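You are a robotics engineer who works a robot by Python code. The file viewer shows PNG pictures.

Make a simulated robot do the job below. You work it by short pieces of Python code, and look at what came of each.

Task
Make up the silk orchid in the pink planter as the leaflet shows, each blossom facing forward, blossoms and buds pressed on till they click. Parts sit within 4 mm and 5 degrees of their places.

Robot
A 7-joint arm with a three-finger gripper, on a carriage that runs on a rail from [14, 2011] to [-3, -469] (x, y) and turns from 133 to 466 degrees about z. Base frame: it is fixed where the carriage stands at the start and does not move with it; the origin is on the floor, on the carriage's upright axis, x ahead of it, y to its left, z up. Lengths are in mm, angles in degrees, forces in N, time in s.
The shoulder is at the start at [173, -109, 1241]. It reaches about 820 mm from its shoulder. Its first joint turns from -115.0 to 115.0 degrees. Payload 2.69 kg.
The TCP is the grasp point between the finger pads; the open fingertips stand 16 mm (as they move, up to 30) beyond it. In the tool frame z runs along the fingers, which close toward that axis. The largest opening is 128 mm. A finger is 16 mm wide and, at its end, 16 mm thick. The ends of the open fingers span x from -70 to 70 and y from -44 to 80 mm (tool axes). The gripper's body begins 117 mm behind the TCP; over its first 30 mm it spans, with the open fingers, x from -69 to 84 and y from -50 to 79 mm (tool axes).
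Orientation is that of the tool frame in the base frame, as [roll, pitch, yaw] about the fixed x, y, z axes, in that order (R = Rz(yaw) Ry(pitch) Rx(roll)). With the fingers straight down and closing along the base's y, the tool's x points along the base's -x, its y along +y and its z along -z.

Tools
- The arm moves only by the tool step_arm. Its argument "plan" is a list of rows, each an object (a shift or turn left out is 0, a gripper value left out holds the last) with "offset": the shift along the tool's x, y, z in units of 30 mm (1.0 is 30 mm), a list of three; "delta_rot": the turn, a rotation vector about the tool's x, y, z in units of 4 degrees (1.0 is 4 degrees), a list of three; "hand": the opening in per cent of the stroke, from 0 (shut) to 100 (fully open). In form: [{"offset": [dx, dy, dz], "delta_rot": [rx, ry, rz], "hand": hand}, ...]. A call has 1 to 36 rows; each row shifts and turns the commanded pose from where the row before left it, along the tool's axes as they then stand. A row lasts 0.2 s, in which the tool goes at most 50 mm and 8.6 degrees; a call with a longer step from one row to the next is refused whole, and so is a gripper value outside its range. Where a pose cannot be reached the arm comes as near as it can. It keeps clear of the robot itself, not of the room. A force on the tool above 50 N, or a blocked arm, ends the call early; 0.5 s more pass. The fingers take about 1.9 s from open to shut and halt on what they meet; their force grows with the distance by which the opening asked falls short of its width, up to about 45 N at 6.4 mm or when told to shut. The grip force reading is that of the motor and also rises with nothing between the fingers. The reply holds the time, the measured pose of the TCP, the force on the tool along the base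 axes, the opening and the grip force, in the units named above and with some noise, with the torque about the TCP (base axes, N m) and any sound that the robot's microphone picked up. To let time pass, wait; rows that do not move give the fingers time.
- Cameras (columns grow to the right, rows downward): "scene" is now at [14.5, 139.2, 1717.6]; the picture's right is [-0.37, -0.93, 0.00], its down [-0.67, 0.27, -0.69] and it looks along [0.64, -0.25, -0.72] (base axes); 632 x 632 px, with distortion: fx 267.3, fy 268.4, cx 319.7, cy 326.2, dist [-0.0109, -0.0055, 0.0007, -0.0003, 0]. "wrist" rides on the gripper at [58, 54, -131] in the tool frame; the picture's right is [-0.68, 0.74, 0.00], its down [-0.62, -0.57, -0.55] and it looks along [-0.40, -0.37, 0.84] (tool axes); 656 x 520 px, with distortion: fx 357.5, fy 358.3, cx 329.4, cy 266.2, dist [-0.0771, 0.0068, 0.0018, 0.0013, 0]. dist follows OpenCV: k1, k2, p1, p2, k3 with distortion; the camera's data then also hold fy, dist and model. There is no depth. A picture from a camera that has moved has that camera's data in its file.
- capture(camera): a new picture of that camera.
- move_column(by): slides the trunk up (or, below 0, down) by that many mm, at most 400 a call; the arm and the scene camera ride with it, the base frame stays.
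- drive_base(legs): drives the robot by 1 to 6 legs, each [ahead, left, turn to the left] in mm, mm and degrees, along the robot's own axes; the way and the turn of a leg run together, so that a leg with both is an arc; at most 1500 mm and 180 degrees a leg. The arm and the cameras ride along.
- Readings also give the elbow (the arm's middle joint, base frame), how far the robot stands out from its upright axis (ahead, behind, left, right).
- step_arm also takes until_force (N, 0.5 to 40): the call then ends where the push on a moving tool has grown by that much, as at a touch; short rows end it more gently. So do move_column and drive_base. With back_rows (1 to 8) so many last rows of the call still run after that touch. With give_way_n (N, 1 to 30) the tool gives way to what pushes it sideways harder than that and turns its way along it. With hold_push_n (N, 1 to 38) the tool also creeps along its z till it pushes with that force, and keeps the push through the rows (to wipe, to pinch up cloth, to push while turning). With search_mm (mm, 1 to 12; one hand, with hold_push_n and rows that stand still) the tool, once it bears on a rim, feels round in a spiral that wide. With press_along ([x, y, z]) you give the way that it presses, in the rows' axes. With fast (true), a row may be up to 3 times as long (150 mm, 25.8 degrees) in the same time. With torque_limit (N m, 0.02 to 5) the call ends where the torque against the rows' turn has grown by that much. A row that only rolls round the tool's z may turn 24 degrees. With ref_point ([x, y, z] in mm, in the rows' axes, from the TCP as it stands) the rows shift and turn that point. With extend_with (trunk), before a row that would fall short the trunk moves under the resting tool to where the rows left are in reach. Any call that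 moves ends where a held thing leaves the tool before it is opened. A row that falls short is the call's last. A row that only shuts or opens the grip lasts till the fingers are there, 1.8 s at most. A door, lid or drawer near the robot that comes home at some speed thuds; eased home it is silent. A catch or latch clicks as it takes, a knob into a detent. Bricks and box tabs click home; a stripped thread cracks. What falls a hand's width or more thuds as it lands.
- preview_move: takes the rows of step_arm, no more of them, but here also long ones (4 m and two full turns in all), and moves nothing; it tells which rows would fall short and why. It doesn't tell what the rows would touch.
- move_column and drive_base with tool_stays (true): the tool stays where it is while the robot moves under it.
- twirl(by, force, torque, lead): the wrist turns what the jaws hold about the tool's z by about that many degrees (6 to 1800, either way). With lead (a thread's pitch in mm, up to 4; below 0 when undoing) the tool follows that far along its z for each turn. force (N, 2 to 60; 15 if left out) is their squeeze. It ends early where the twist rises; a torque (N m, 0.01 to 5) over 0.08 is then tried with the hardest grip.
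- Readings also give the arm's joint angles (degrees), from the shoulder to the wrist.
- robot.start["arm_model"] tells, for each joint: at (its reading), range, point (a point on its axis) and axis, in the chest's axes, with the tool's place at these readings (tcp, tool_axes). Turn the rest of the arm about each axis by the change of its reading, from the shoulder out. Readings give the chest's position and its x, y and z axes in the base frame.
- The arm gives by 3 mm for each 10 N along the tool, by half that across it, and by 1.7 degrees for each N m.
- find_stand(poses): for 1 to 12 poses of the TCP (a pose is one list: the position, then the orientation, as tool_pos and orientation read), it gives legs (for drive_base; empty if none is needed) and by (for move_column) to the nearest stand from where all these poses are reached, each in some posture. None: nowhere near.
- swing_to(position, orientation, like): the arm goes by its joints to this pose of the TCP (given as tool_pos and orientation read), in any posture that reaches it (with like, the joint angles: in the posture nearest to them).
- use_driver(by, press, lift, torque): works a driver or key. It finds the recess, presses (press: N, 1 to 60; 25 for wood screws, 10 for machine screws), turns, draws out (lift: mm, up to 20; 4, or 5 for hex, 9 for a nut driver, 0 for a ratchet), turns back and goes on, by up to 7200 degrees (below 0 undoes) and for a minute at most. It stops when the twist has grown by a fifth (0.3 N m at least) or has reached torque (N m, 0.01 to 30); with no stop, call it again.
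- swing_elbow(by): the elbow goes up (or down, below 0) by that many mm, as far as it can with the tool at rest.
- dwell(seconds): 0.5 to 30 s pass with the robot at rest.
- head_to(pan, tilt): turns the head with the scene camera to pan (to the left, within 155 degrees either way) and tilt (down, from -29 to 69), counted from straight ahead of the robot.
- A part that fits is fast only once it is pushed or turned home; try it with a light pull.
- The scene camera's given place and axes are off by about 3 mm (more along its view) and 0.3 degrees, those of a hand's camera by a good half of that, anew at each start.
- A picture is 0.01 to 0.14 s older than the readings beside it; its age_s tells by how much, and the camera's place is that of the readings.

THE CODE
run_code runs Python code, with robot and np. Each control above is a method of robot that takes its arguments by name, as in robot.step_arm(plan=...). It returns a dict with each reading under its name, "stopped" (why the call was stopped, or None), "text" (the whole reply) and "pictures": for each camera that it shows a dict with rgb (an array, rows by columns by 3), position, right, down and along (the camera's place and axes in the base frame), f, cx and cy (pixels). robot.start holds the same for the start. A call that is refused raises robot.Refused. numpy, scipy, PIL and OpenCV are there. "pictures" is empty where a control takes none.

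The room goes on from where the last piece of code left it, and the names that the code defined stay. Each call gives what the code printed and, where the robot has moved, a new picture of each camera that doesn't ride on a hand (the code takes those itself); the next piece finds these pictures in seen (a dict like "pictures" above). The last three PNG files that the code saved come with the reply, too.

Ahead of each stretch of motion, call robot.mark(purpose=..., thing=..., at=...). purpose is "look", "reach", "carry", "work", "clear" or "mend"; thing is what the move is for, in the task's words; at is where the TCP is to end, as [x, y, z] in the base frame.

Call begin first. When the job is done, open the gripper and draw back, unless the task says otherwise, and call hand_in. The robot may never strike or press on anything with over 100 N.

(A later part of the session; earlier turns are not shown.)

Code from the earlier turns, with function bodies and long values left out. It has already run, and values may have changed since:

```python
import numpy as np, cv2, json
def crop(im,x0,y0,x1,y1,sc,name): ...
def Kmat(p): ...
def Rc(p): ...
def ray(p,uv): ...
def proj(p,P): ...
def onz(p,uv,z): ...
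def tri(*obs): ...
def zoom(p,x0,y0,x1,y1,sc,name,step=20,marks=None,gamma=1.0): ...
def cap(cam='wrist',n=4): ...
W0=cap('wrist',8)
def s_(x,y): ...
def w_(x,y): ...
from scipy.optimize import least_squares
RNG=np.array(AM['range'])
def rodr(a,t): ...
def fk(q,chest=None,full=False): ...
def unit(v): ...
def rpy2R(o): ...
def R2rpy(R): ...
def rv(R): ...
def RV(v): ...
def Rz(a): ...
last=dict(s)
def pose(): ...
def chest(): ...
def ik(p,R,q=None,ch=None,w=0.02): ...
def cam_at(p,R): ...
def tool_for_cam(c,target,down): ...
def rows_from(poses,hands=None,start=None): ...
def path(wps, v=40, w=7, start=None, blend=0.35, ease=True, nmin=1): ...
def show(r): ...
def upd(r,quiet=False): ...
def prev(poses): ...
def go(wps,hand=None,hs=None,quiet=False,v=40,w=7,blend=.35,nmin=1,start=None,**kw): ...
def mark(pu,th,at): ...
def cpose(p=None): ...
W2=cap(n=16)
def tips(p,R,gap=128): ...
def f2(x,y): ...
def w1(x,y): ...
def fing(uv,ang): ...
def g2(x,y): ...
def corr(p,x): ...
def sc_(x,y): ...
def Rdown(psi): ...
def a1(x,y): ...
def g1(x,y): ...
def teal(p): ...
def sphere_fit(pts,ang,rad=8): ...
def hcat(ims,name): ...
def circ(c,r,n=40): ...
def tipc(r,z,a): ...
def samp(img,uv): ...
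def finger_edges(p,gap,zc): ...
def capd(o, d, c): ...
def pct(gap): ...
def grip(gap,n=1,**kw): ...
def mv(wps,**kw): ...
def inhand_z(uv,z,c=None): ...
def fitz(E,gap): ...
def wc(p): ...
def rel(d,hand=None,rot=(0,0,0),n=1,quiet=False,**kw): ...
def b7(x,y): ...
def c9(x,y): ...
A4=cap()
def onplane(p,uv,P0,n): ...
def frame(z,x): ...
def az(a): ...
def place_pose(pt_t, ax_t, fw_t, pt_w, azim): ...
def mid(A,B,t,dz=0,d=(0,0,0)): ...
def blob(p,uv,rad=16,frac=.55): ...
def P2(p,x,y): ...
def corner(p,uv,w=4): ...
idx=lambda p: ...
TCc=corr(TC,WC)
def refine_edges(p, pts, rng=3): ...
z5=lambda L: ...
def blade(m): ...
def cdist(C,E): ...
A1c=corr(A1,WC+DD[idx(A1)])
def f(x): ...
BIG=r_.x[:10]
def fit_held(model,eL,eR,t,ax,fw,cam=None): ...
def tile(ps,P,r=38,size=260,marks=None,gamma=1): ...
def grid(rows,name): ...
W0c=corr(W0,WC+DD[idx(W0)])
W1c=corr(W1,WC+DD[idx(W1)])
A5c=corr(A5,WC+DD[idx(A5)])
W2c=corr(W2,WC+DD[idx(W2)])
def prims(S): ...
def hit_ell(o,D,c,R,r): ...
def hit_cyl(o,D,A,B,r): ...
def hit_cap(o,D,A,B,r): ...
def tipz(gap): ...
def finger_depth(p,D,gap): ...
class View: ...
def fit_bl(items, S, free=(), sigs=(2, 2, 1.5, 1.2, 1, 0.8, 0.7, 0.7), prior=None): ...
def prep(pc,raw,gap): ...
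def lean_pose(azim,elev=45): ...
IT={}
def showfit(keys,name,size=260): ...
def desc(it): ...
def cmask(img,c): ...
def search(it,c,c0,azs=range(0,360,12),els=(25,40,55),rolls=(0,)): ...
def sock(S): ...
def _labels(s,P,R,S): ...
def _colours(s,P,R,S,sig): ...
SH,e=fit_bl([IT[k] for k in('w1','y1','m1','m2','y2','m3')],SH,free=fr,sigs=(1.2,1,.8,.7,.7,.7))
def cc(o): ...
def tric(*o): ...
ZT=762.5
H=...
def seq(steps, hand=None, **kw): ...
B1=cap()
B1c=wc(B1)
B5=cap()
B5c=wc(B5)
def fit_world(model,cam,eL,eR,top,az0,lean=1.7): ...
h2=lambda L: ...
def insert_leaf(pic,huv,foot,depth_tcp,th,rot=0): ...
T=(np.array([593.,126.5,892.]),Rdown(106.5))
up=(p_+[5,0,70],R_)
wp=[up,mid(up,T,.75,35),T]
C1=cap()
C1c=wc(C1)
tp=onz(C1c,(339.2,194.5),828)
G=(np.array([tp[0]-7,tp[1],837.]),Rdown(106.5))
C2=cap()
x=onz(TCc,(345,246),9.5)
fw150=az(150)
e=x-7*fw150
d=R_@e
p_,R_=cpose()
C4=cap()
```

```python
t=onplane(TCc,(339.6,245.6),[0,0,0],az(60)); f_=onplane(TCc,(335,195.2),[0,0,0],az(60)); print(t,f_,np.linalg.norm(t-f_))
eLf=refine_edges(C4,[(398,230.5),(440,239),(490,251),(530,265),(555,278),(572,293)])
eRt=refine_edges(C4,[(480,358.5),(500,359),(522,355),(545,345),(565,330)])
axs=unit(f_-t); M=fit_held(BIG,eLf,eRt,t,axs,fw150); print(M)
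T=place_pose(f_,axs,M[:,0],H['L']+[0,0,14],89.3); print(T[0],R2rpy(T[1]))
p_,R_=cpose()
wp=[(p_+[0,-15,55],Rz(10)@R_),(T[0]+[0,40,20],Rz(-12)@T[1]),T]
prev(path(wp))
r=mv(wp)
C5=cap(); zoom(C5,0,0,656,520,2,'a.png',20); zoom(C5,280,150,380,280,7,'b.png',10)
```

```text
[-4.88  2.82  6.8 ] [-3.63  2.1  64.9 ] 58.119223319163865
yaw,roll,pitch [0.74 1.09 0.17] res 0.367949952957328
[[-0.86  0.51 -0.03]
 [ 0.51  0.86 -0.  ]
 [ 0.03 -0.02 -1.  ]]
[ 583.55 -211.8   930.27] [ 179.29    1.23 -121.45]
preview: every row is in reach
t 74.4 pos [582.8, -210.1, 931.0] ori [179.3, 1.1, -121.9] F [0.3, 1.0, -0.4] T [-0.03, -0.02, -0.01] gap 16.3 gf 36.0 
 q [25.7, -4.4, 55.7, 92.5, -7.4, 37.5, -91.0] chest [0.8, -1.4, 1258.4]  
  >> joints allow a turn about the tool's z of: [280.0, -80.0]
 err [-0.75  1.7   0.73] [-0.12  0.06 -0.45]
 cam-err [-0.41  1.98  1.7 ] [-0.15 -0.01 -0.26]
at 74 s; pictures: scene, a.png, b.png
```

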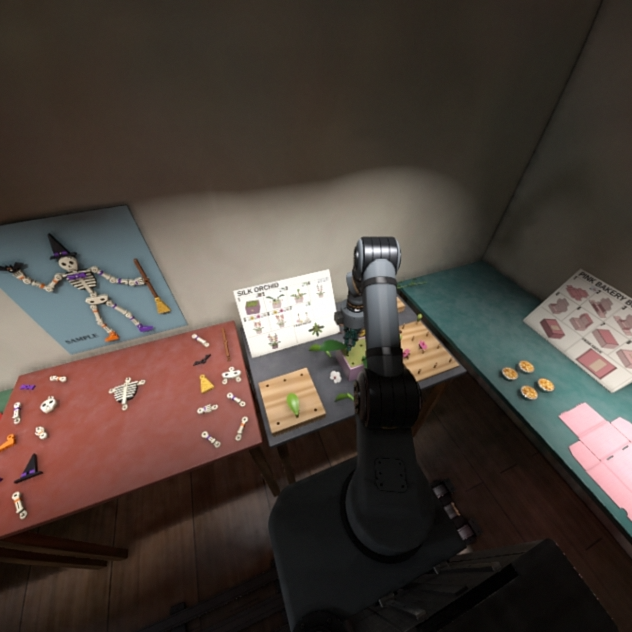

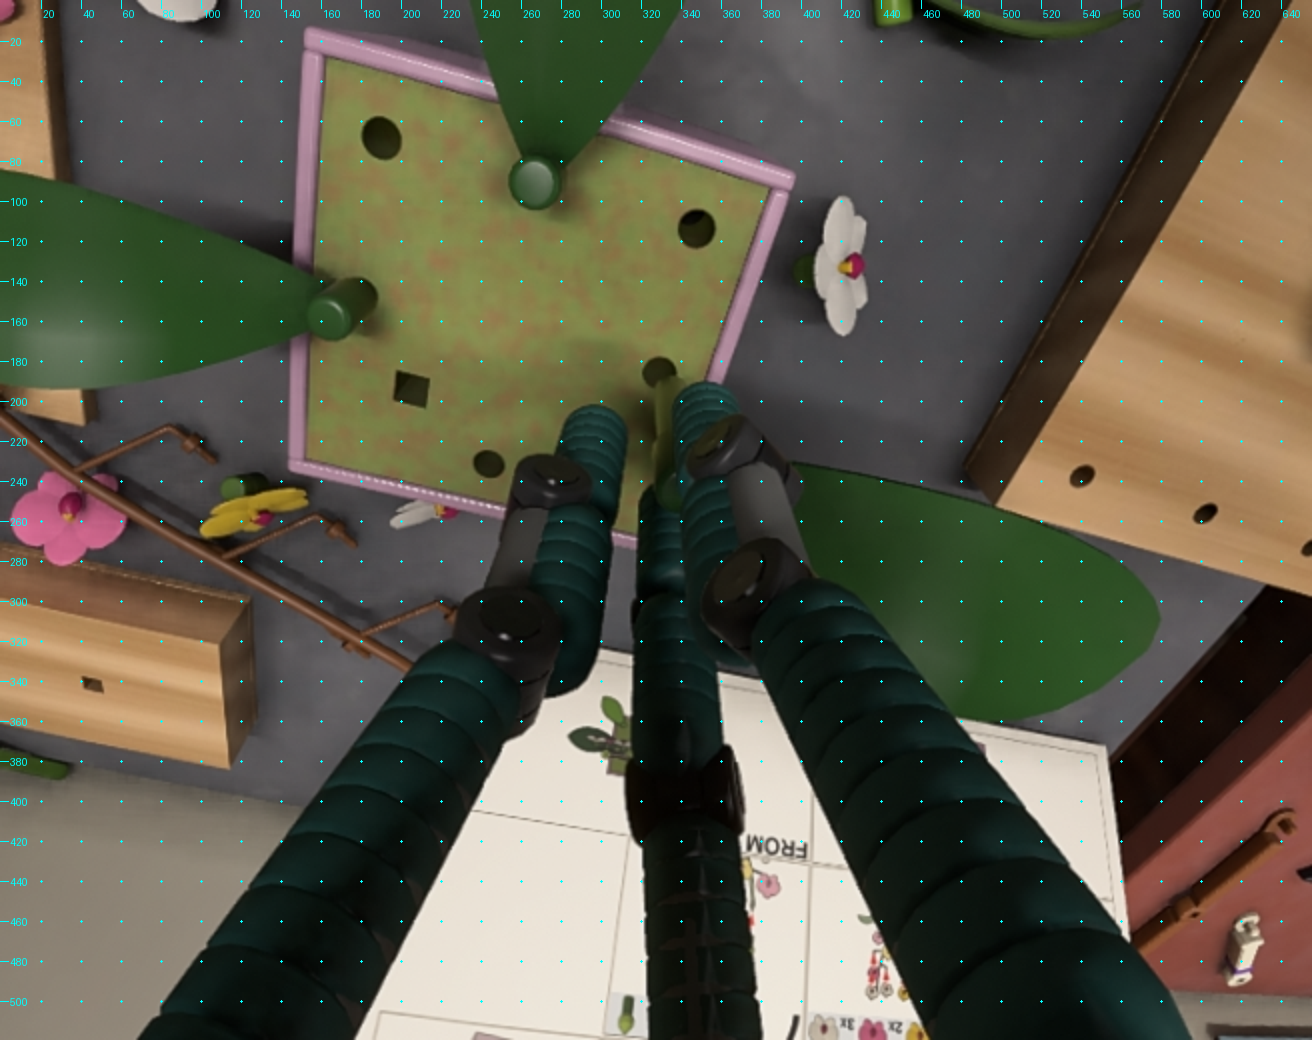

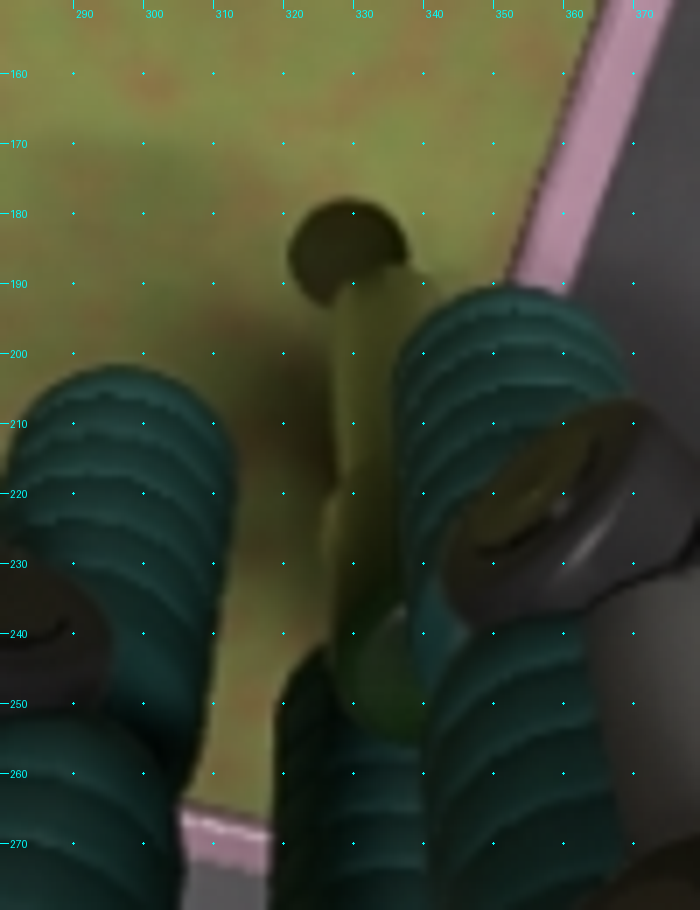

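```python
def insert_leaf(pic,huv,foot,depth_tcp,th,rot=0):
    p_,R_=cpose(pic); hole=onz(wc(pic),huv,850.5); d=hole-(p_+R_@foot); print('hole',hole,'shift',d)
    mark('carry',th,[p_[0]+d[0],p_[1]+d[1],depth_tcp])
    dz=p_[2]-depth_tcp-3-3; n=int(np.ceil(dz/4.5))
    return seq([{'d':(d[0],d[1],-3),'r':(0,0,rot)}]+[(0,0,-dz/n)]*n+[(0,0,-1.5)]*5,until_force=6)
r=insert_leaf(C5,(329.2,185.7),f_,881,'a big leaf',rot=.3)
C6=cap(); zoom(C6,280,150,380,280,7,'b.png',10)
```

```text
hole [ 584.66 -207.    850.5 ] shift [  1.33  -2.81 -16.68]
t 77.8 pos [583.9, -213.2, 882.2] ori [179.4, 1.0, -121.4] F [-0.5, -0.6, 0.8] T [0.02, 0.0, 0.02] gap 16.3 gf 35.9 
 q [25.7, -4.1, 64.0, 88.5, -5.8, 32.4, -90.7] chest [0.6, -1.0, 1258.3] STOP stopped in row 15: the force on the tool changed by as much as was asked; the commanded pose now lies on the row's line, as far along as the tool got
  >> joints allow a turn about the tool's z of: [280.0, -80.0]
  >> stopped in row 15: the force on the tool changed by as much as was asked; the commanded pose now lies on the row's line, as far along as the tool got
at 78 s; pictures: scene, b.png
```

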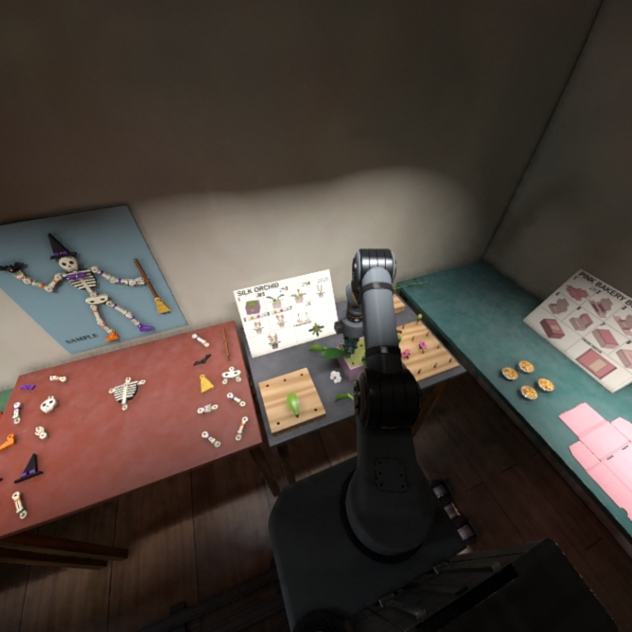

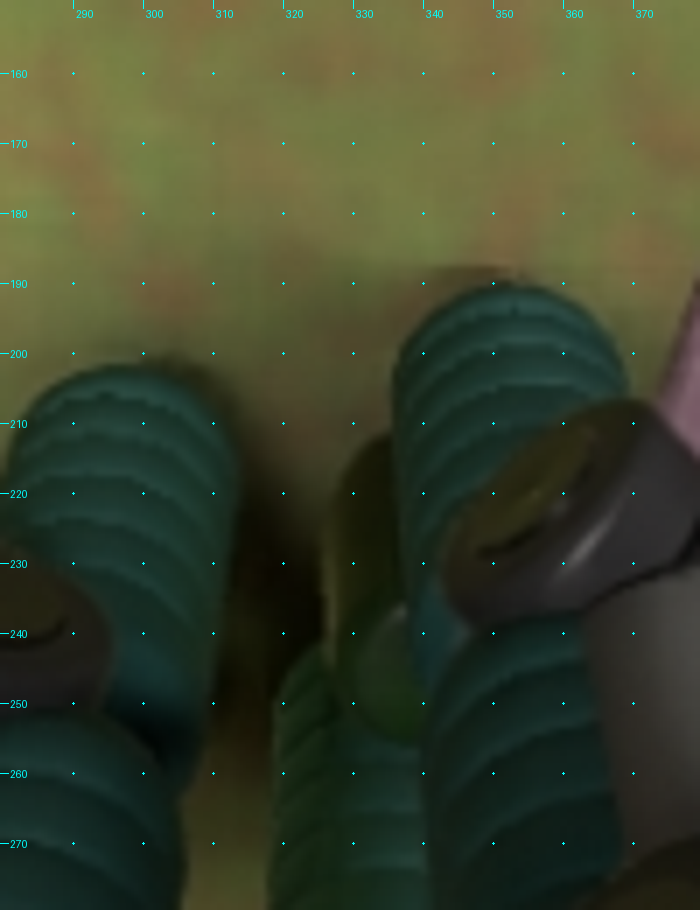

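```python
C5c=wc(C5); prep(C5c,C5,16.3); prep(B5c,B5,15.2); prep(C1c,C1,29.7); W2c=prep(W2c,W2,128)
zoom(C5,0,180,260,350,5,'a.png',10); zoom(B5,560,10,656,300,4,'b.png',10); zoom(W0,410,215,600,300,7,'c.png',10)
```

```text
at 78 s; pictures: a.png, b.png, c.png
```

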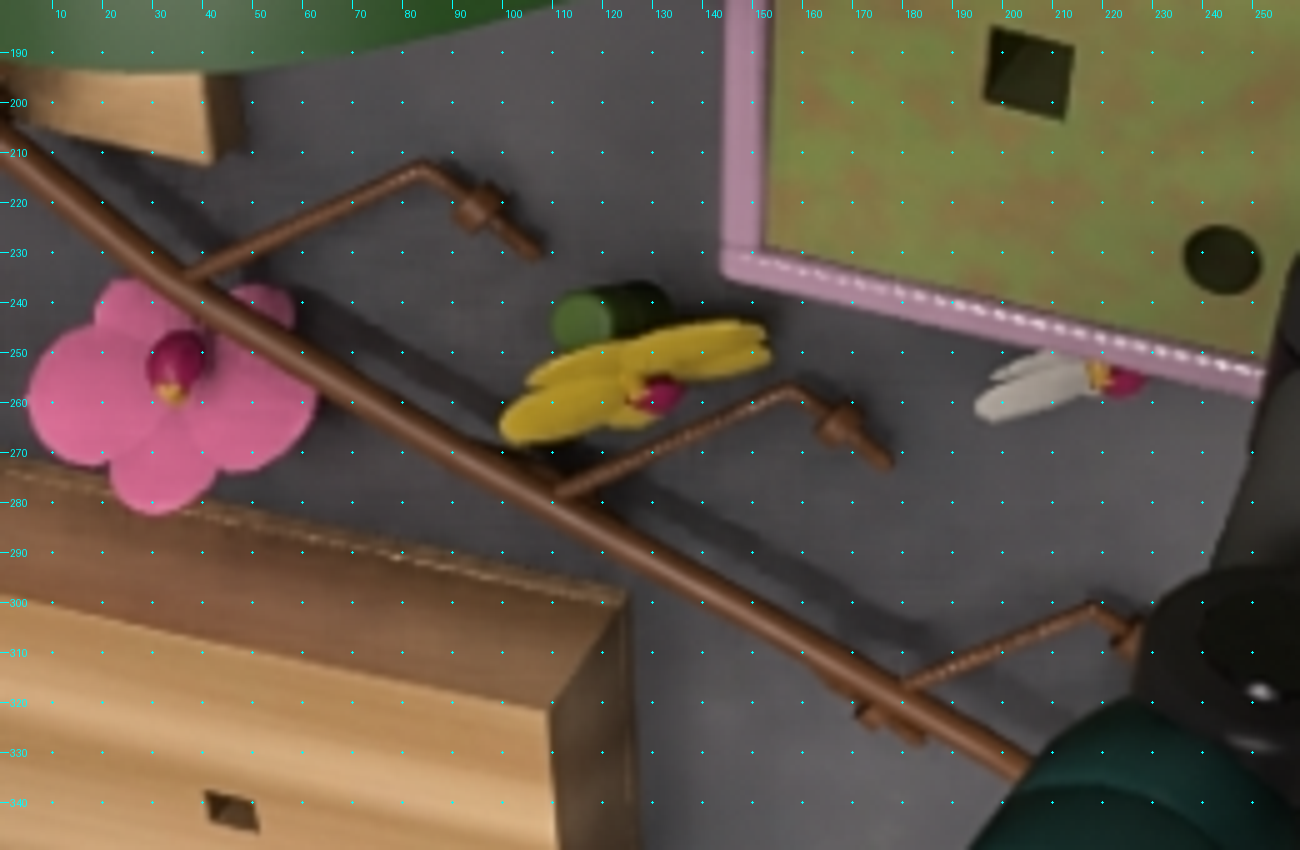

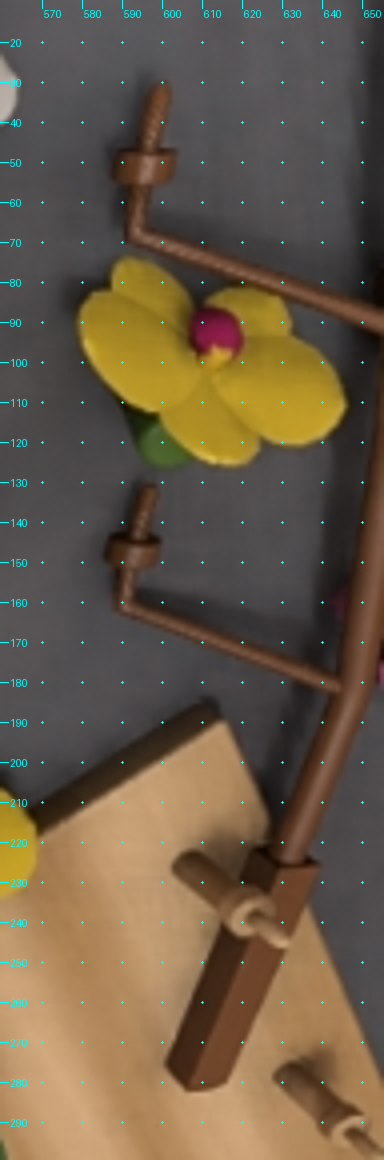

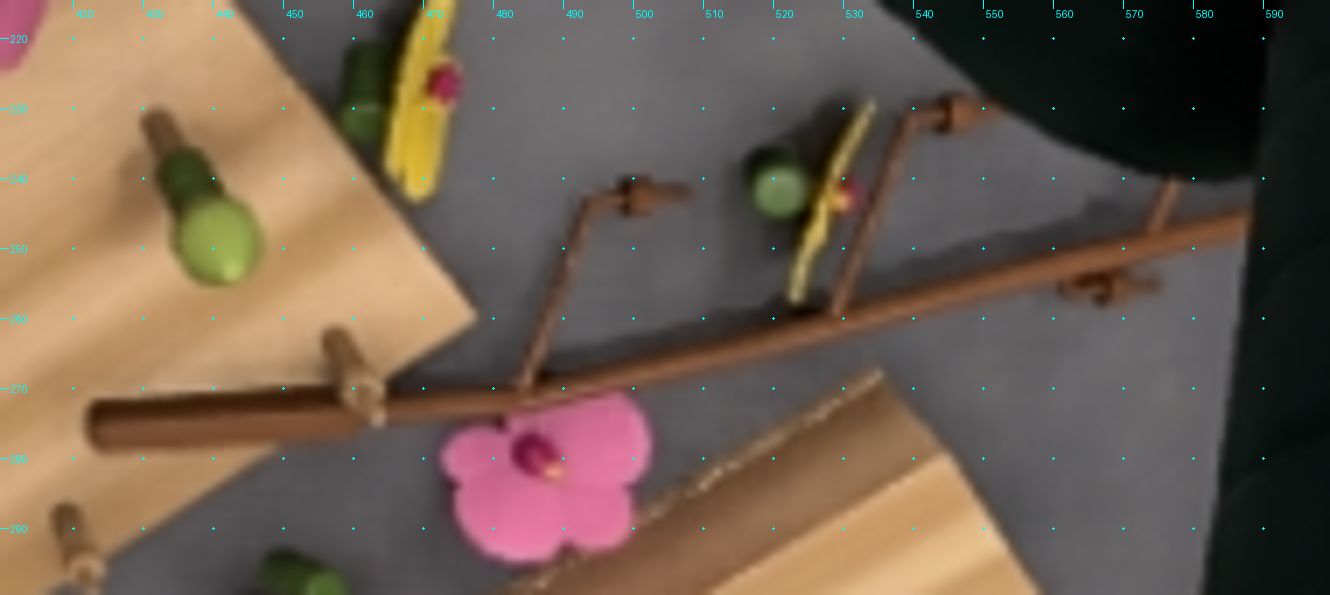

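```python
c5=lambda x,y:(C5c,(x/5-.5,180+y/5-.5)); b5=lambda x,y:(B5c,(560+x/4-.5,10+y/4-.5)); w0=lambda x,y:(W0c,(410+x/7-.5,215+y/7-.5)); w1b=lambda x,y:(W1c,(230+x/4.4-.5,200+y/4.4-.5))
w2b=lambda x,y:(W2c,(655-(440+x/6-.5),519-(330+y/6-.5))); a5=lambda x,y:(A5c,(x/2-.5,y/2-.5))
BS={'foot':[b5(195,1076),w0(92,426),w1b(92,214)],'collar':[b5(287,862),w0(372,416),w1b(330,268)],
'j1':[c5(178,280),b5(352,690),w0(524,397),w1b(484,305)],'e1':[c5(422,169),b5(123,606),w0(592,204),w1b(592,146)],'c1':[c5(479,209),b5(132,551),w0(636,196),w1b(634,151)],'t1':[c5(543,256),b5(150,484),w0(690,191),w1b(681,161)],
'j3':[c5(548,497),w0(833,322),w1b(764,316),w2b(1222,1025)],'e3':[c5(792,391),b5(135,235),w0(910,121),w1b(877,158)],'c3':[c5(839,425),b5(146,166),w0(952,113),w1b(921,162)],'t3':[c5(892,466),b5(163,82),w1b(964,173)],
'j5':[c5(893,690),w0(1152,238),w1b(1047,327),w2b(534,853)],'e5':[c5(1093,608),w1b(1143,202),w2b(302,1104)],'c5':[w1b(1182,206),w2b(197,1060),a5(1001,531)],'t5':[w1b(1222,215),w2b(88,1006),a5(1026,531)],
'c4':[c5(875,712),w0(1105,286),w1b(1005,362),w2b(480,795)],'t4':[c5(925,738),w0(1162,285),w1b(1048,372),w2b(368,772)],'c2':[w1b(748,328),w2b(1125,1058)]}
BP={}
for k,v in BS.items(): BP[k],e=tri(*v); print(k,BP[k],e)
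u=unit(BP['collar']-BP['foot']); print(u,unit(BP['t1']-BP['e1']),unit(BP['t3']-BP['e3']),unit(BP['t5']-BP['e5']))
def addview(k,p,ign=None):
    v=View(p,IT[k]['P'],40,ign=ign); v.c=k[0]; IT[k]['views'].append(v)
IT['w4']['views']=[]
addview('w4',B5c); addview('w4',C1c); addview('w4',W1c,ign=[[(440,204),(510,184),(510,150),(440,150)]]); addview('w4',A5c,ign=[[(400,255),(470,207),(470,180),(400,180)]])
addview('y2',B5c); addview('y2',C5c); addview('m4',C5c); addview('y1',B5c); addview('w2',B5c); addview('w2',C5c); addview('w3',C1c)
IT['w2']['views'].pop(1); IT['w3']['views'].pop(1)
for k in('w4','y2','m4','y1','w2','w3'): fit_bl([IT[k]],SH,sigs=(2,1.5,1.2,1,.8,.7)); print(k,desc(IT[k]))
showfit(['w4','y2','w2','w3'],'a.png',280)
```

```text
foot [ 661.04 -532.97  777.33] [0.17 0.67 0.62]
collar [ 696.65 -478.24  785.92] [0.93 1.99 2.34]
j1 [ 721.58 -446.84  784.39] [0.96 0.69 0.76 0.31]
e1 [ 694.92 -406.78  770.  ] [1.29 0.68 0.62 0.25]
c1 [ 701.34 -397.37  768.74] [1.41 0.56 0.72 0.54]
t1 [ 709.69 -386.73  767.67] [0.97 0.43 0.5  0.67]
j3 [ 749.92 -378.42  788.67] [0.59 0.38 0.17 0.16]
e3 [ 724.66 -337.82  772.21] [0.97 0.36 0.47 0.49]
c3 [ 730.67 -328.27  771.66] [1.19 0.44 0.91 0.87]
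t3 [ 738.88 -317.7   771.27] [0.85 0.61 0.89]
j5 [ 778.26 -309.05  792.24] [0.91 0.68 0.39 0.5 ]
e5 [ 760.69 -274.85  775.76] [0.55 0.46 1.  ]
c5 [ 766.76 -264.59  775.02] [0.31 0.47 0.57]
t5 [ 774.55 -254.68  774.64] [0.23 0.16 0.31]
c4 [ 804.21 -318.86  772.89] [1.36 1.82 0.97 1.3 ]
t4 [ 813.23 -307.65  770.86] [0.71 0.37 0.5  0.47]
c2 [ 765.64 -384.23  767.64] [1.87 1.87]
[0.54 0.83 0.13] [ 0.59  0.8  -0.09] [ 0.58  0.82 -0.04] [ 0.57  0.82 -0.05]
w4 P [ 696.31 -278.1   781.93] az 38.9 el 35.8 roll 8.9
y2 P [ 721.84 -363.04  782.02] az 45.5 el 35.8 roll -9.6
m4 P [ 748.4  -452.51  783.66] az 175.4 el 33.9 roll 11.4
y1 P [ 633.54 -423.45  780.93] az 58.7 el 35.2 roll 10.7
w2 P [ 549.4  -142.5   782.81] az 119.3 el 35.7 roll -9.5
w3 P [ 402.92 -310.67  780.77] az 19.9 el 36.1 roll -7.7
at 78 s; pictures: a.png
```

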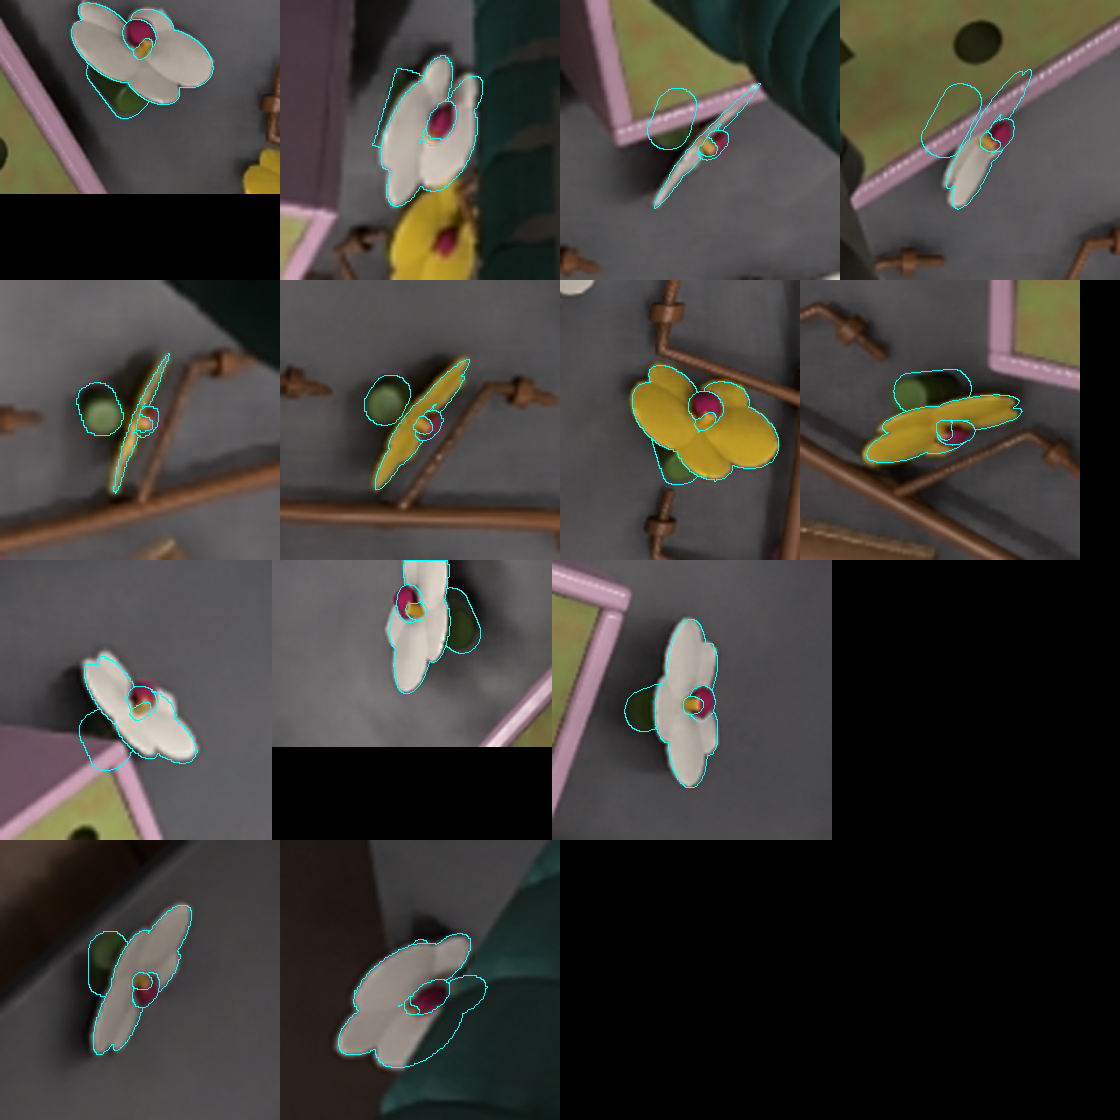

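```python
def segpts(A,B,r,step=3):
    A=np.array(A,float);B=np.array(B,float);n=max(2,int(np.linalg.norm(B-A)/step)+1); return np.c_[np.linspace(A,B,n),np.full(n,r)]
def boxpts(x0,x1,y0,y1,z0,z1,step=5):
    xs=np.linspace(x0,x1,int((x1-x0)/step)+2);ys=np.linspace(y0,y1,int((y1-y0)/step)+2);zs=np.linspace(z0,z1,int((z1-z0)/step)+2);P=[]
    g=lambda a,b,c:np.array(np.meshgrid(a,b,c)).reshape(3,-1).T
    P=np.r_[g(xs,ys,[z1]),g([x0,x1],ys,zs),g(xs,[y0,y1],zs)]; return np.c_[P,np.zeros(len(P))]
def leafpts(model,top,M):
    Lf,Rt=blade(model); P=np.concatenate([(Lf*t+Rt*(1-t))[::5] for t in np.linspace(0,1,11)]); P=P@M.T+top
    return np.r_[np.c_[P,np.full(len(P),1.5)],segpts(top-M[:,2]*5,top-M[:,2]*55,6)]
def blpts(P,R):
    Q=[[r*np.cos(t),r*np.sin(t),0] for r in(6,12,18,23.5) for t in np.linspace(0,6.28,int(r*2))]; A,B,a=sock(SH)
    return np.r_[np.c_[np.array(Q)@R.T+P,np.full(len(Q),2)],segpts(P+R@(A+3*a),P+R@(B-3*a),6),[[*(P+R@np.array([0,-4,2])),4]]]
# small blade shape from its standing views
topS=np.array([438.3,57.7,827.3])
h2r=lambda p,L:refine_edges(p,h2(L))
sB_R=h2r(B1,[(418,204),(350,228),(280,268),(243,312),(237,355),(250,392)]); sB_L=h2r(B1,[(458,250),(442,310),(405,375),(360,420),(315,433),(275,420)])
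sC_L=h2r(C1,[(172,427),(230,440),(300,468),(368,517)]); sC_R=h2r(C1,[(170,460),(205,515),(245,553),(290,565),(340,550),(368,526)])
def f(x):
    Lf,Rt=blade(x[:10]); M=Rz(x[10])@RV([0,x[11],0]); W=lambda P:P@M.T+topS
    return np.r_[cdist(proj(B1c,W(Lf)),sB_L),cdist(proj(B1c,W(Rt)),sB_R),cdist(proj(C1c,W(Lf)),sC_L),cdist(proj(C1c,W(Rt)),sC_R),2*(proj(C1c,W(Lf[-1]))-[185.5,260.3]),2*(proj(A1c,W(Lf[-1]))-a1(861,177)[1]),x[11]-1.5]
r_=least_squares(f,np.r_[BIG[:4]*.66,4,BIG[5:]*.7,0,1.5],loss='soft_l1'); SMALL=r_.x[:10]; print(r_.x,np.std(r_.fun))
Lf,Rt=blade(SMALL); print(np.c_[Lf[::20]])
OBS={'planter':boxpts(518,649,-317.5,-186.5,ZT,853.5),'leafboard':boxpts(411,623,-44,160,ZT,803),'block':boxpts(789,891,-636,-374,ZT,803),'pegboard':boxpts(410,698,-661,-442,ZT,775,8)}
lf=np.array([[776+(937-776)*t,y,ZT+(1028-ZT)*t,0] for t in np.linspace(0,1,50) for y in np.linspace(-268,157,70)]); OBS['leaflet']=lf
for k,a in(('R',-90.7),('F',179.3),('L',89.3)): OBS['leaf'+k]=leafpts(BIG,np.r_[H[k][:2],875],Rz(a)@RV([0,1.7,0]))
OBS['smallS']=leafpts(SMALL,topS,RV([0,1.7,0]))
for k in IT: OBS[k]=blpts(IT[k]['P'],IT[k]['R'])
OBS['brown']=np.concatenate([segpts(BP[a],BP[b],r) for a,b,r in[('foot','collar',6),('collar','j1',3.5),('j1','j3',3.5),('j3','j5',3.5),('j1','e1',2),('e1','t1',3),('j3','e3',2),('e3','t3',3),('j5','e5',2),('e5','t5',3),('c4','t4',3)]])
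def grip_caps(gap):
    zc=tipz(gap); r=gap/2+8; Z=np.array([0,0,1.]); C=[]
    for a in(90,210,330):
        e=az(a); n=az(a+90)
        C+=[('tip%d'%a,e*r+Z*zc,e*r+Z*(zc-32),8),('mid%d'%a,e*(r+1)+Z*(zc-40),e*(r+1)+Z*(zc-70),9.5),('prox%d'%a,e*(r+8)+Z*(zc-75),e*42+Z*(-125),12),
            ('k1_%d'%a,e*(r+9)+Z*(zc-30)-n*4,e*(r+9)+Z*(zc-30)+n*4,9.5),('k2_%d'%a,e*(r+10)+Z*(zc-72)-n*5,e*(r+10)+Z*(zc-72)+n*5,10.5),('link%d'%a,e*(r+9)+Z*(zc-30),e*(r+9)+Z*(zc-72),7)]
    for a in range(0,360,45): C.append(('palm',az(a)*35+Z*-132,az(a)*35+Z*-200,15))
    C+=[('wrist',Z*-170,Z*-280,48),('camera',np.array([62,58,-140.]),np.array([45,42,-160.]),25)]
    return C
def clear(p,R,gap,skip=(),n=5,extra=(),table=True,arm=None):
    caps=[(nm,p+R@A,p+R@B,r) for nm,A,B,r in list(grip_caps(gap))+list(extra)]+(arm or []); out=[]
    for k,P in OBS.items():
        if k in skip: continue
        best=(1e9,'')
        for nm,A,B,r in caps:
            d=B-A; t=np.clip((P[:,:3]-A)@d/(d@d+1e-9),0,1); c=(np.linalg.norm(P[:,:3]-A-t[:,None]*d,axis=1)-P[:,3]).min()-r
            if c<best[0]: best=(c,nm)
        out.append((round(float(best[0]),1),k,best[1]))
    if table:
        cs=[(round(float(X[2]-r-ZT),1),'table',nm) for nm,A,B,r in caps for X in(A,B) if X[0]>378-r]
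        if cs: out.append(min(cs))
    return sorted(out)[:n]
def clear_path(ps,gap,skip=(),n=4,extra=()):
    best={}
    for i,(p,R) in enumerate(ps):
        for c,k,nm in clear(p,R,gap if np.isscalar(gap) else gap[i],skip,8,extra):
            if k not in best or c<best[k][0]: best[k]=(c,k,nm,i)
    return sorted(best.values())[:n]
def stand(y,h=0,dz=0): return (np.array([y*17/2480.,y,1261.3+dz]),Rz(h))
def reach(p,R,ch,tries=12):
    rs=np.random.RandomState(0); best=None
    for i in range(tries):
        q=np.array(last['joint angles']) if i==0 else rs.uniform(RNG[:,0]*.6,RNG[:,1]*.6)
        q,e=ik(p,R,q,ch,w=.002)
        if best is None or e<best[1]: best=(q,e)
        if e<.3: break
    return best
def pinch_pose(P,azim,alpha,tilt=(0,0,0),depth=6,R0=24):
    # two fingers on the disc's level diameter, the third (tool angle alpha) in front of the face
    R=RV(tilt)@Rdown(azim+alpha-43); r=(R0+8)/.866
    return P-R@(-az(alpha)*r/2+np.array([0,0,tipz(58)-depth])),R
G=pinch_pose(IT['w4']['P'],38.9,90,tilt=(0,4,0)); print(G[0],clear(*G,67,n=7))
for y,dz in((-260,0),(-260,-100),(-260,-150)): print(y,dz,reach(*G,stand(y,0,dz)))
```

```text
[ 76.39  62.97 -36.72  -5.4    5.16  11.8   18.24  21.16  18.5   11.57  -1.     1.72] 1.4192157311475746
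[[  3.5    5.16 -11.  ]
 [ 11.18   9.78  -5.05]
 [ 18.85  13.71   0.13]
 [ 26.53  16.94   4.5 ]
 [ 34.21  19.43   8.03]
 [ 41.89  20.93  10.68]
 [ 49.56  21.    12.43]
 [ 57.24  19.58  13.24]
 [ 64.92  16.87  13.08]
 [ 72.59  11.21  11.91]]
[ 711.79 -266.5   797.09] [(2.5, 'w4', 'tip330'), (3.0, 'table', 'tip90'), (5.7, 'planter', 'k1_330'), (13.4, 'brown', 'tip210'), (26.8, 'y2', 'tip210'), (27.4, 'leaflet', 'tip90'), (76.2, 'leafL', 'k1_330')]
-260 0 (array([  0.55,   0.01, 103.3 ,  15.55, -20.21,  72.56,  30.41]), np.float64(12.565331863676873))
-260 -100 (array([  0.31,   0.32,  87.87,  25.58, -24.17,  83.66,  26.38]), np.float64(0.0016406752062893366))
-260 -150 (array([  0.1 ,   0.6 ,  78.02,  35.35, -24.21,  83.76,  26.28]), np.float64(0.0007371886653158411))
at 78 s; pictures: none, as the robot has not moved
```

```python
p_,R_=cpose()
mark('clear','a big leaf',p_+[0,0,70])
r=seq([{'g':28}],quiet=True)
G=pinch_pose(IT['w4']['P'],38.9,90,tilt=(0,4,0),depth=4.5)
mark('reach','the white blossom behind the planter',G[0])
r=mv([(p_+[0,-4,50],R_),(np.array([625,-235,965.]),Rdown(150))],hand=pct(40))
r=upd(robot.drive_base(legs=[[0,-262,0]],tool_stays=True)); print(last['robot x, y, heading'])
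r=upd(robot.move_column(by=-150,tool_stays=True))
```

```text
t 81.0 pos [625.1, -236.6, 965.0] ori [-179.8, 0.2, -167.0] F [-1.0, -0.3, 0.0] T [0.02, 0.0, -0.01] gap 40.0 gf 0.1 
 q [20.6, 2.8, 58.0, 75.7, -14.3, 53.8, -50.5] chest [0.7, -1.3, 1258.4]  
  >> joints allow a turn about the tool's z of: [240.0, -120.0]
 err [ 0.1 -1.6  0. ] [-0.15 -0.24 -0.  ]
 cam-err [ 0.31 -1.71 -0.47] [-0.09 -0.22  0.06]
t 86.9 pos [625.3, -239.2, 965.9] ori [-179.8, 0.2, -166.9] F [-1.0, -0.4, -0.2] T [-0.02, 0.0, 0.0] gap 40.0 gf 0.0 
 q [-0.1, -3.6, 50.8, 93.1, -11.0, 41.9, -20.0] chest [-1.6, -265.7, 1259.3]  
[-1.5, -261.9, -0.1]
t 89.5 pos [624.7, -238.9, 966.3] ori [-179.8, 0.2, -166.9] F [0.5, -0.6, 0.5] T [-0.01, 0.01, -0.01] gap 40.0 gf 0.1 
 q [0.8, -4.9, 34.0, 85.2, -19.9, 71.3, -28.7] chest [-2.0, -265.4, 1112.0]
at 90 s; pictures: scene
```

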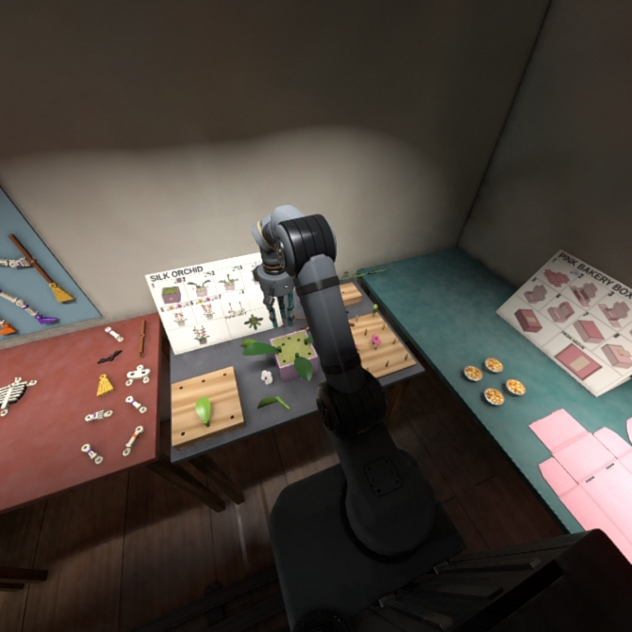

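```python
def shot(n=4):
    p=cap(n=n); c=wc(p); return prep(c,p,last['finger_gap'])
D0=shot()
HW={'FL':(539.8,-207.7),'FR':(538.7,-296.2),'B':(630.0,-252.7),'Lsq':(610.1,-224.6),'Rsq':(609.7,-280.8)}
def holes_check(p,keys=None):
    for k,v in HW.items():
        if keys and k not in keys: continue
        uv=proj(p,[*v,850.3])
        if 12<uv[0]<644 and 12<uv[1]<508:
            b,n=blob(p,uv); print(k,onz(p,b,850.3)[:2]-v,n)
holes_check(D0)
zoom(D0,0,0,656,520,2,'a.png',20)
pre=(G[0]-G[1][:,2]*75,G[1])
wp=[mid(cpose(),pre,.8,25),pre]
ps=path(wp); print(clear_path(ps,67)); prev(ps)
```

```text
FL [ 0.37 -1.63] 291
FR [ 0.75 -1.79] 217
B [ 0.4  -1.68] 166
Lsq [ 0.43 -1.37] 250
Rsq [ 0.33 -1.64] 208
[(17.8, 'planter', 'tip330', 9), (51.2, 'w4', 'tip210', 10), (56.5, 'leafL', 'tip90', 0), (59.3, 'leafR', 'tip330', 3)]
preview: every row is in reach
at 90 s; pictures: scene, a.png
```

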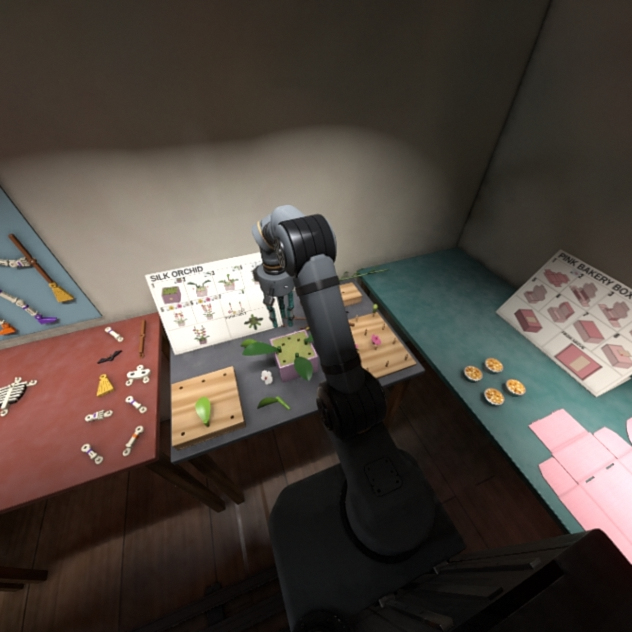

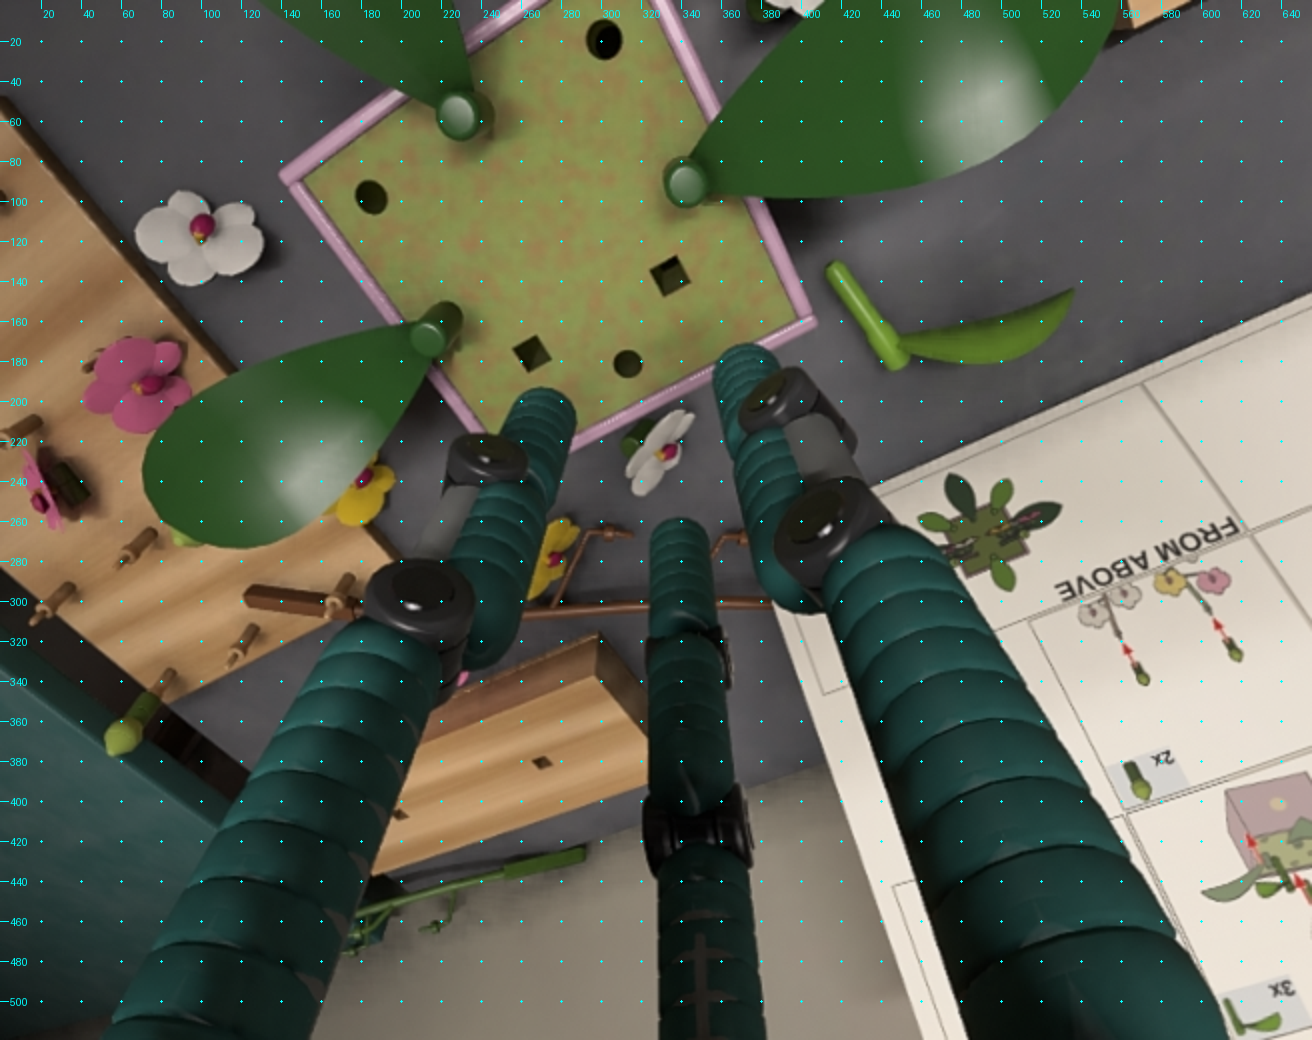

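```python
pre=(G[0]-G[1][:,2]*48,G[1])
wp=[(G[0]+[-5,3,135],mid(cpose(),pre,.85)[1]),pre]
ps=path(wp); print(clear_path(ps,67))
r=mv(wp,hand=pct(67))
D1=shot(6)
it=dict(views=[View(D1,IT['w4']['P'],40)],P=IT['w4']['P'].copy(),R=IT['w4']['R'].copy()); it['views'][0].c='w'
fit_bl([it],SH,sigs=(2,1.5,1.2,1,.8,.7)); print(desc(it),desc(IT['w4']))
hcat([it['views'][0].draw(it['P'],it['R'],SH,500),it['views'][0].draw(IT['w4']['P'],IT['w4']['R'],SH,500)],'b.png'); zoom(D1,0,0,656,520,2,'a.png',20)
```

```text
[(9.7, 'planter', 'k1_330', 10), (27.4, 'w4', 'tip210', 10), (46.3, 'brown', 'tip210', 10), (49.1, 'leaflet', 'tip90', 10)]
t 92.4 pos [716.7, -266.4, 845.1] ori [-176.9, -2.5, 128.7] F [-0.2, 0.0, -0.1] T [0.02, 0.02, 0.04] gap 66.9 gf 0.1 
 q [-2.6, 3.7, 74.4, 31.5, -27.8, 93.2, 22.2] chest [-2.0, -265.4, 1112.0]  
  >> joints allow a turn about the tool's z of: [160.0, -190.0]
 err [ 1.46  0.1  -1.37] [ 0.   -0.02 -0.13]
 cam-err [-0.01  1.11 -0.64] [ 0.04 -0.12  0.06]
P [ 696.24 -277.43  782.97] az 39.6 el 35.8 roll 8.9 P [ 696.31 -278.1   781.93] az 38.9 el 35.8 roll 8.9
at 92 s; pictures: scene, b.png, a.png
```

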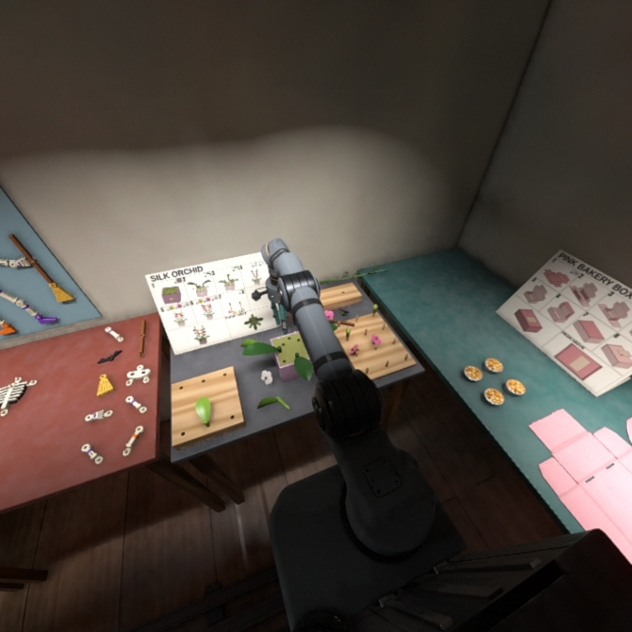

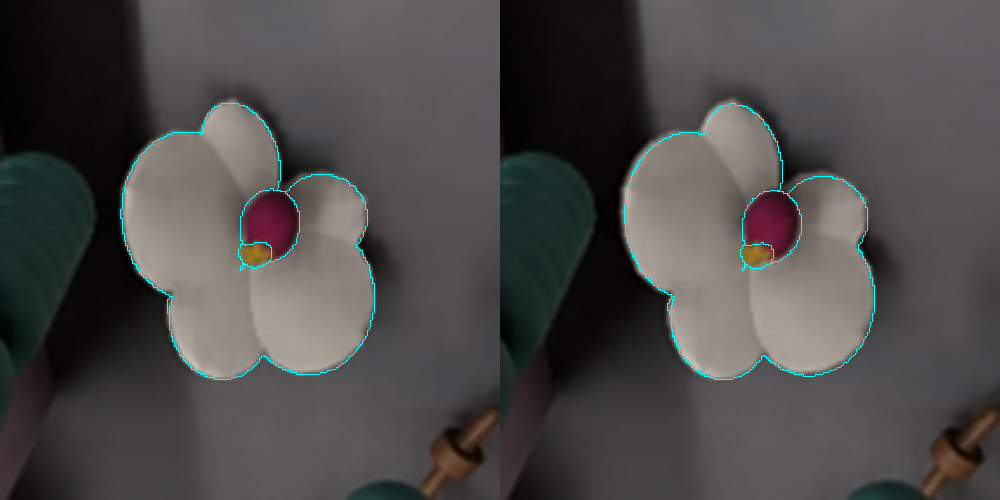

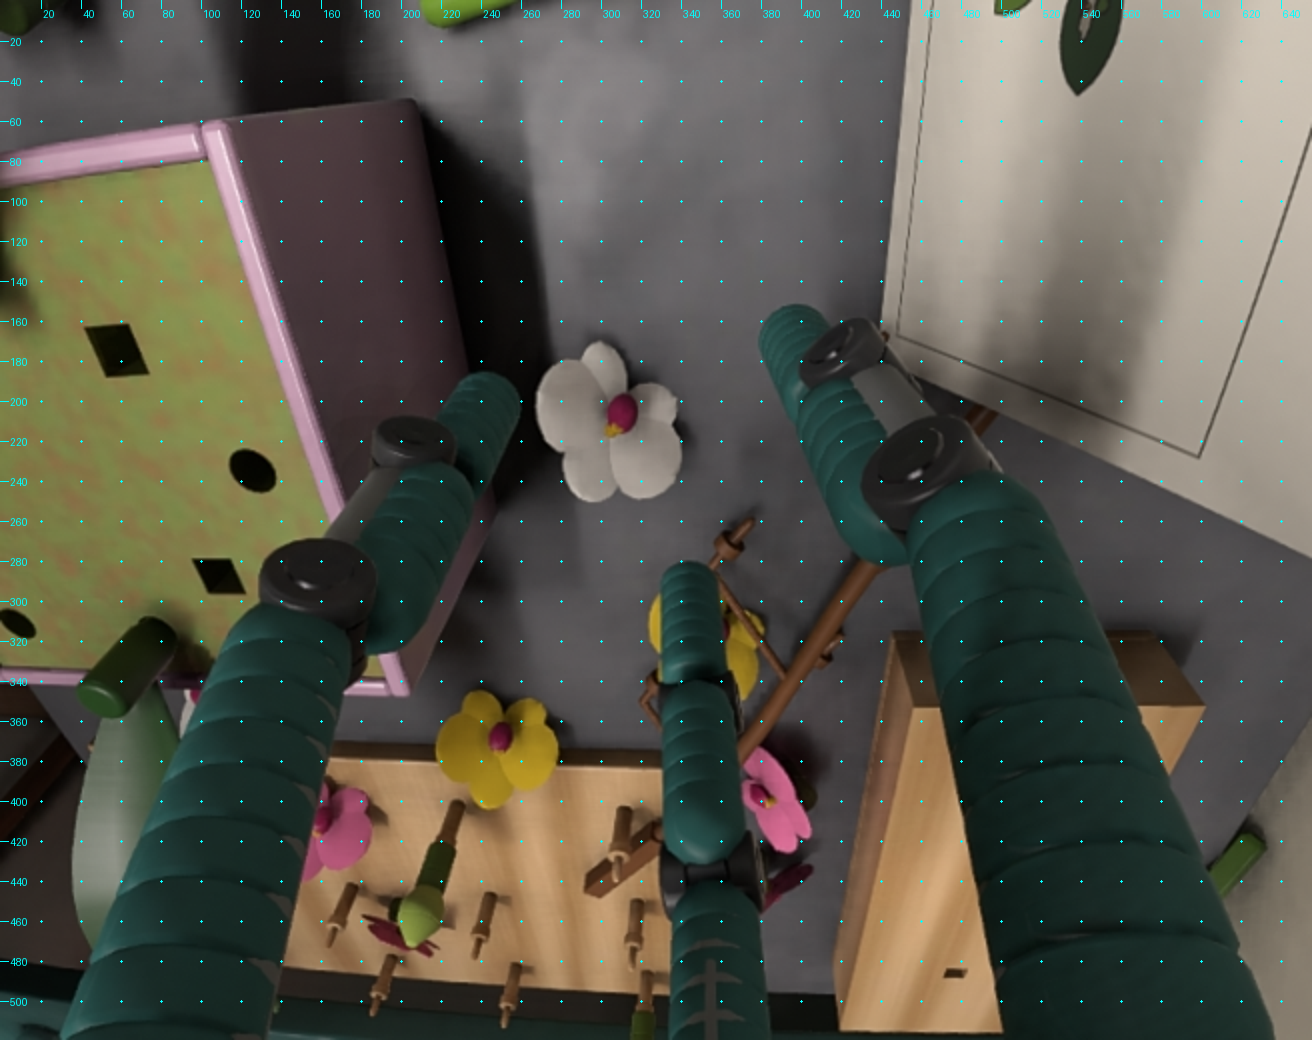

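```python
def refit(p,P,R,c,sigs=(2,1.5,1.2,1,.8,.7),ign=None,name=None,r=40):
    v=View(p,P,r,ign=ign); v.c=c; it=dict(views=[v],P=np.array(P,float),R=R.copy()); _,e=fit_bl([it],SH,sigs=sigs)
    pt,Rt=p['tool']; it['Pt']=Rt.T@(it['P']-pt); it['Rt']=Rt.T@it['R']; print(desc(it),'rms %.1f'%e,'| in tool',it['Pt'],'normal',it['Rt'][:,2],'up',it['Rt'][:,1])
    if name: v.draw(it['P'],it['R'],SH,600).save(name)
    return it
IT['w4'].update(P=it['P'],R=it['R'])
G=pinch_pose(it['P'],39.5,90,tilt=(0,4,0),depth=5)
r=mv([G],v=10,until_force=4)
D2=shot(); it=refit(D2,it['P'],it['R'],'w',name='b.png')
```

```text
t 94.7 pos [711.4, -267.6, 796.1] ori [-177.0, -2.7, 129.2] F [1.3, -0.2, -0.8] T [0.01, 0.01, 0.01] gap 66.9 gf 0.0 
 q [-3.6, 5.1, 78.8, 33.8, -24.6, 84.9, 24.7] chest [-1.8, -265.3, 1112.0]  
  >> joints allow a turn about the tool's z of: [160.0, -200.0]
 err [-0.26 -1.92 -3.03] [ 0.18  0.03 -0.24]
 cam-err [ 0.36 -0.59 -2.15] [ 0.13  0.05 -0.12]
P [ 696.79 -277.73  782.57] az 39.2 el 36.3 roll 9.3 rms 10.6 | in tool [  0.11 -18.25  15.42] normal [ 0.03  0.77 -0.63] up [-0.16 -0.62 -0.77]
at 95 s; pictures: scene, b.png
```

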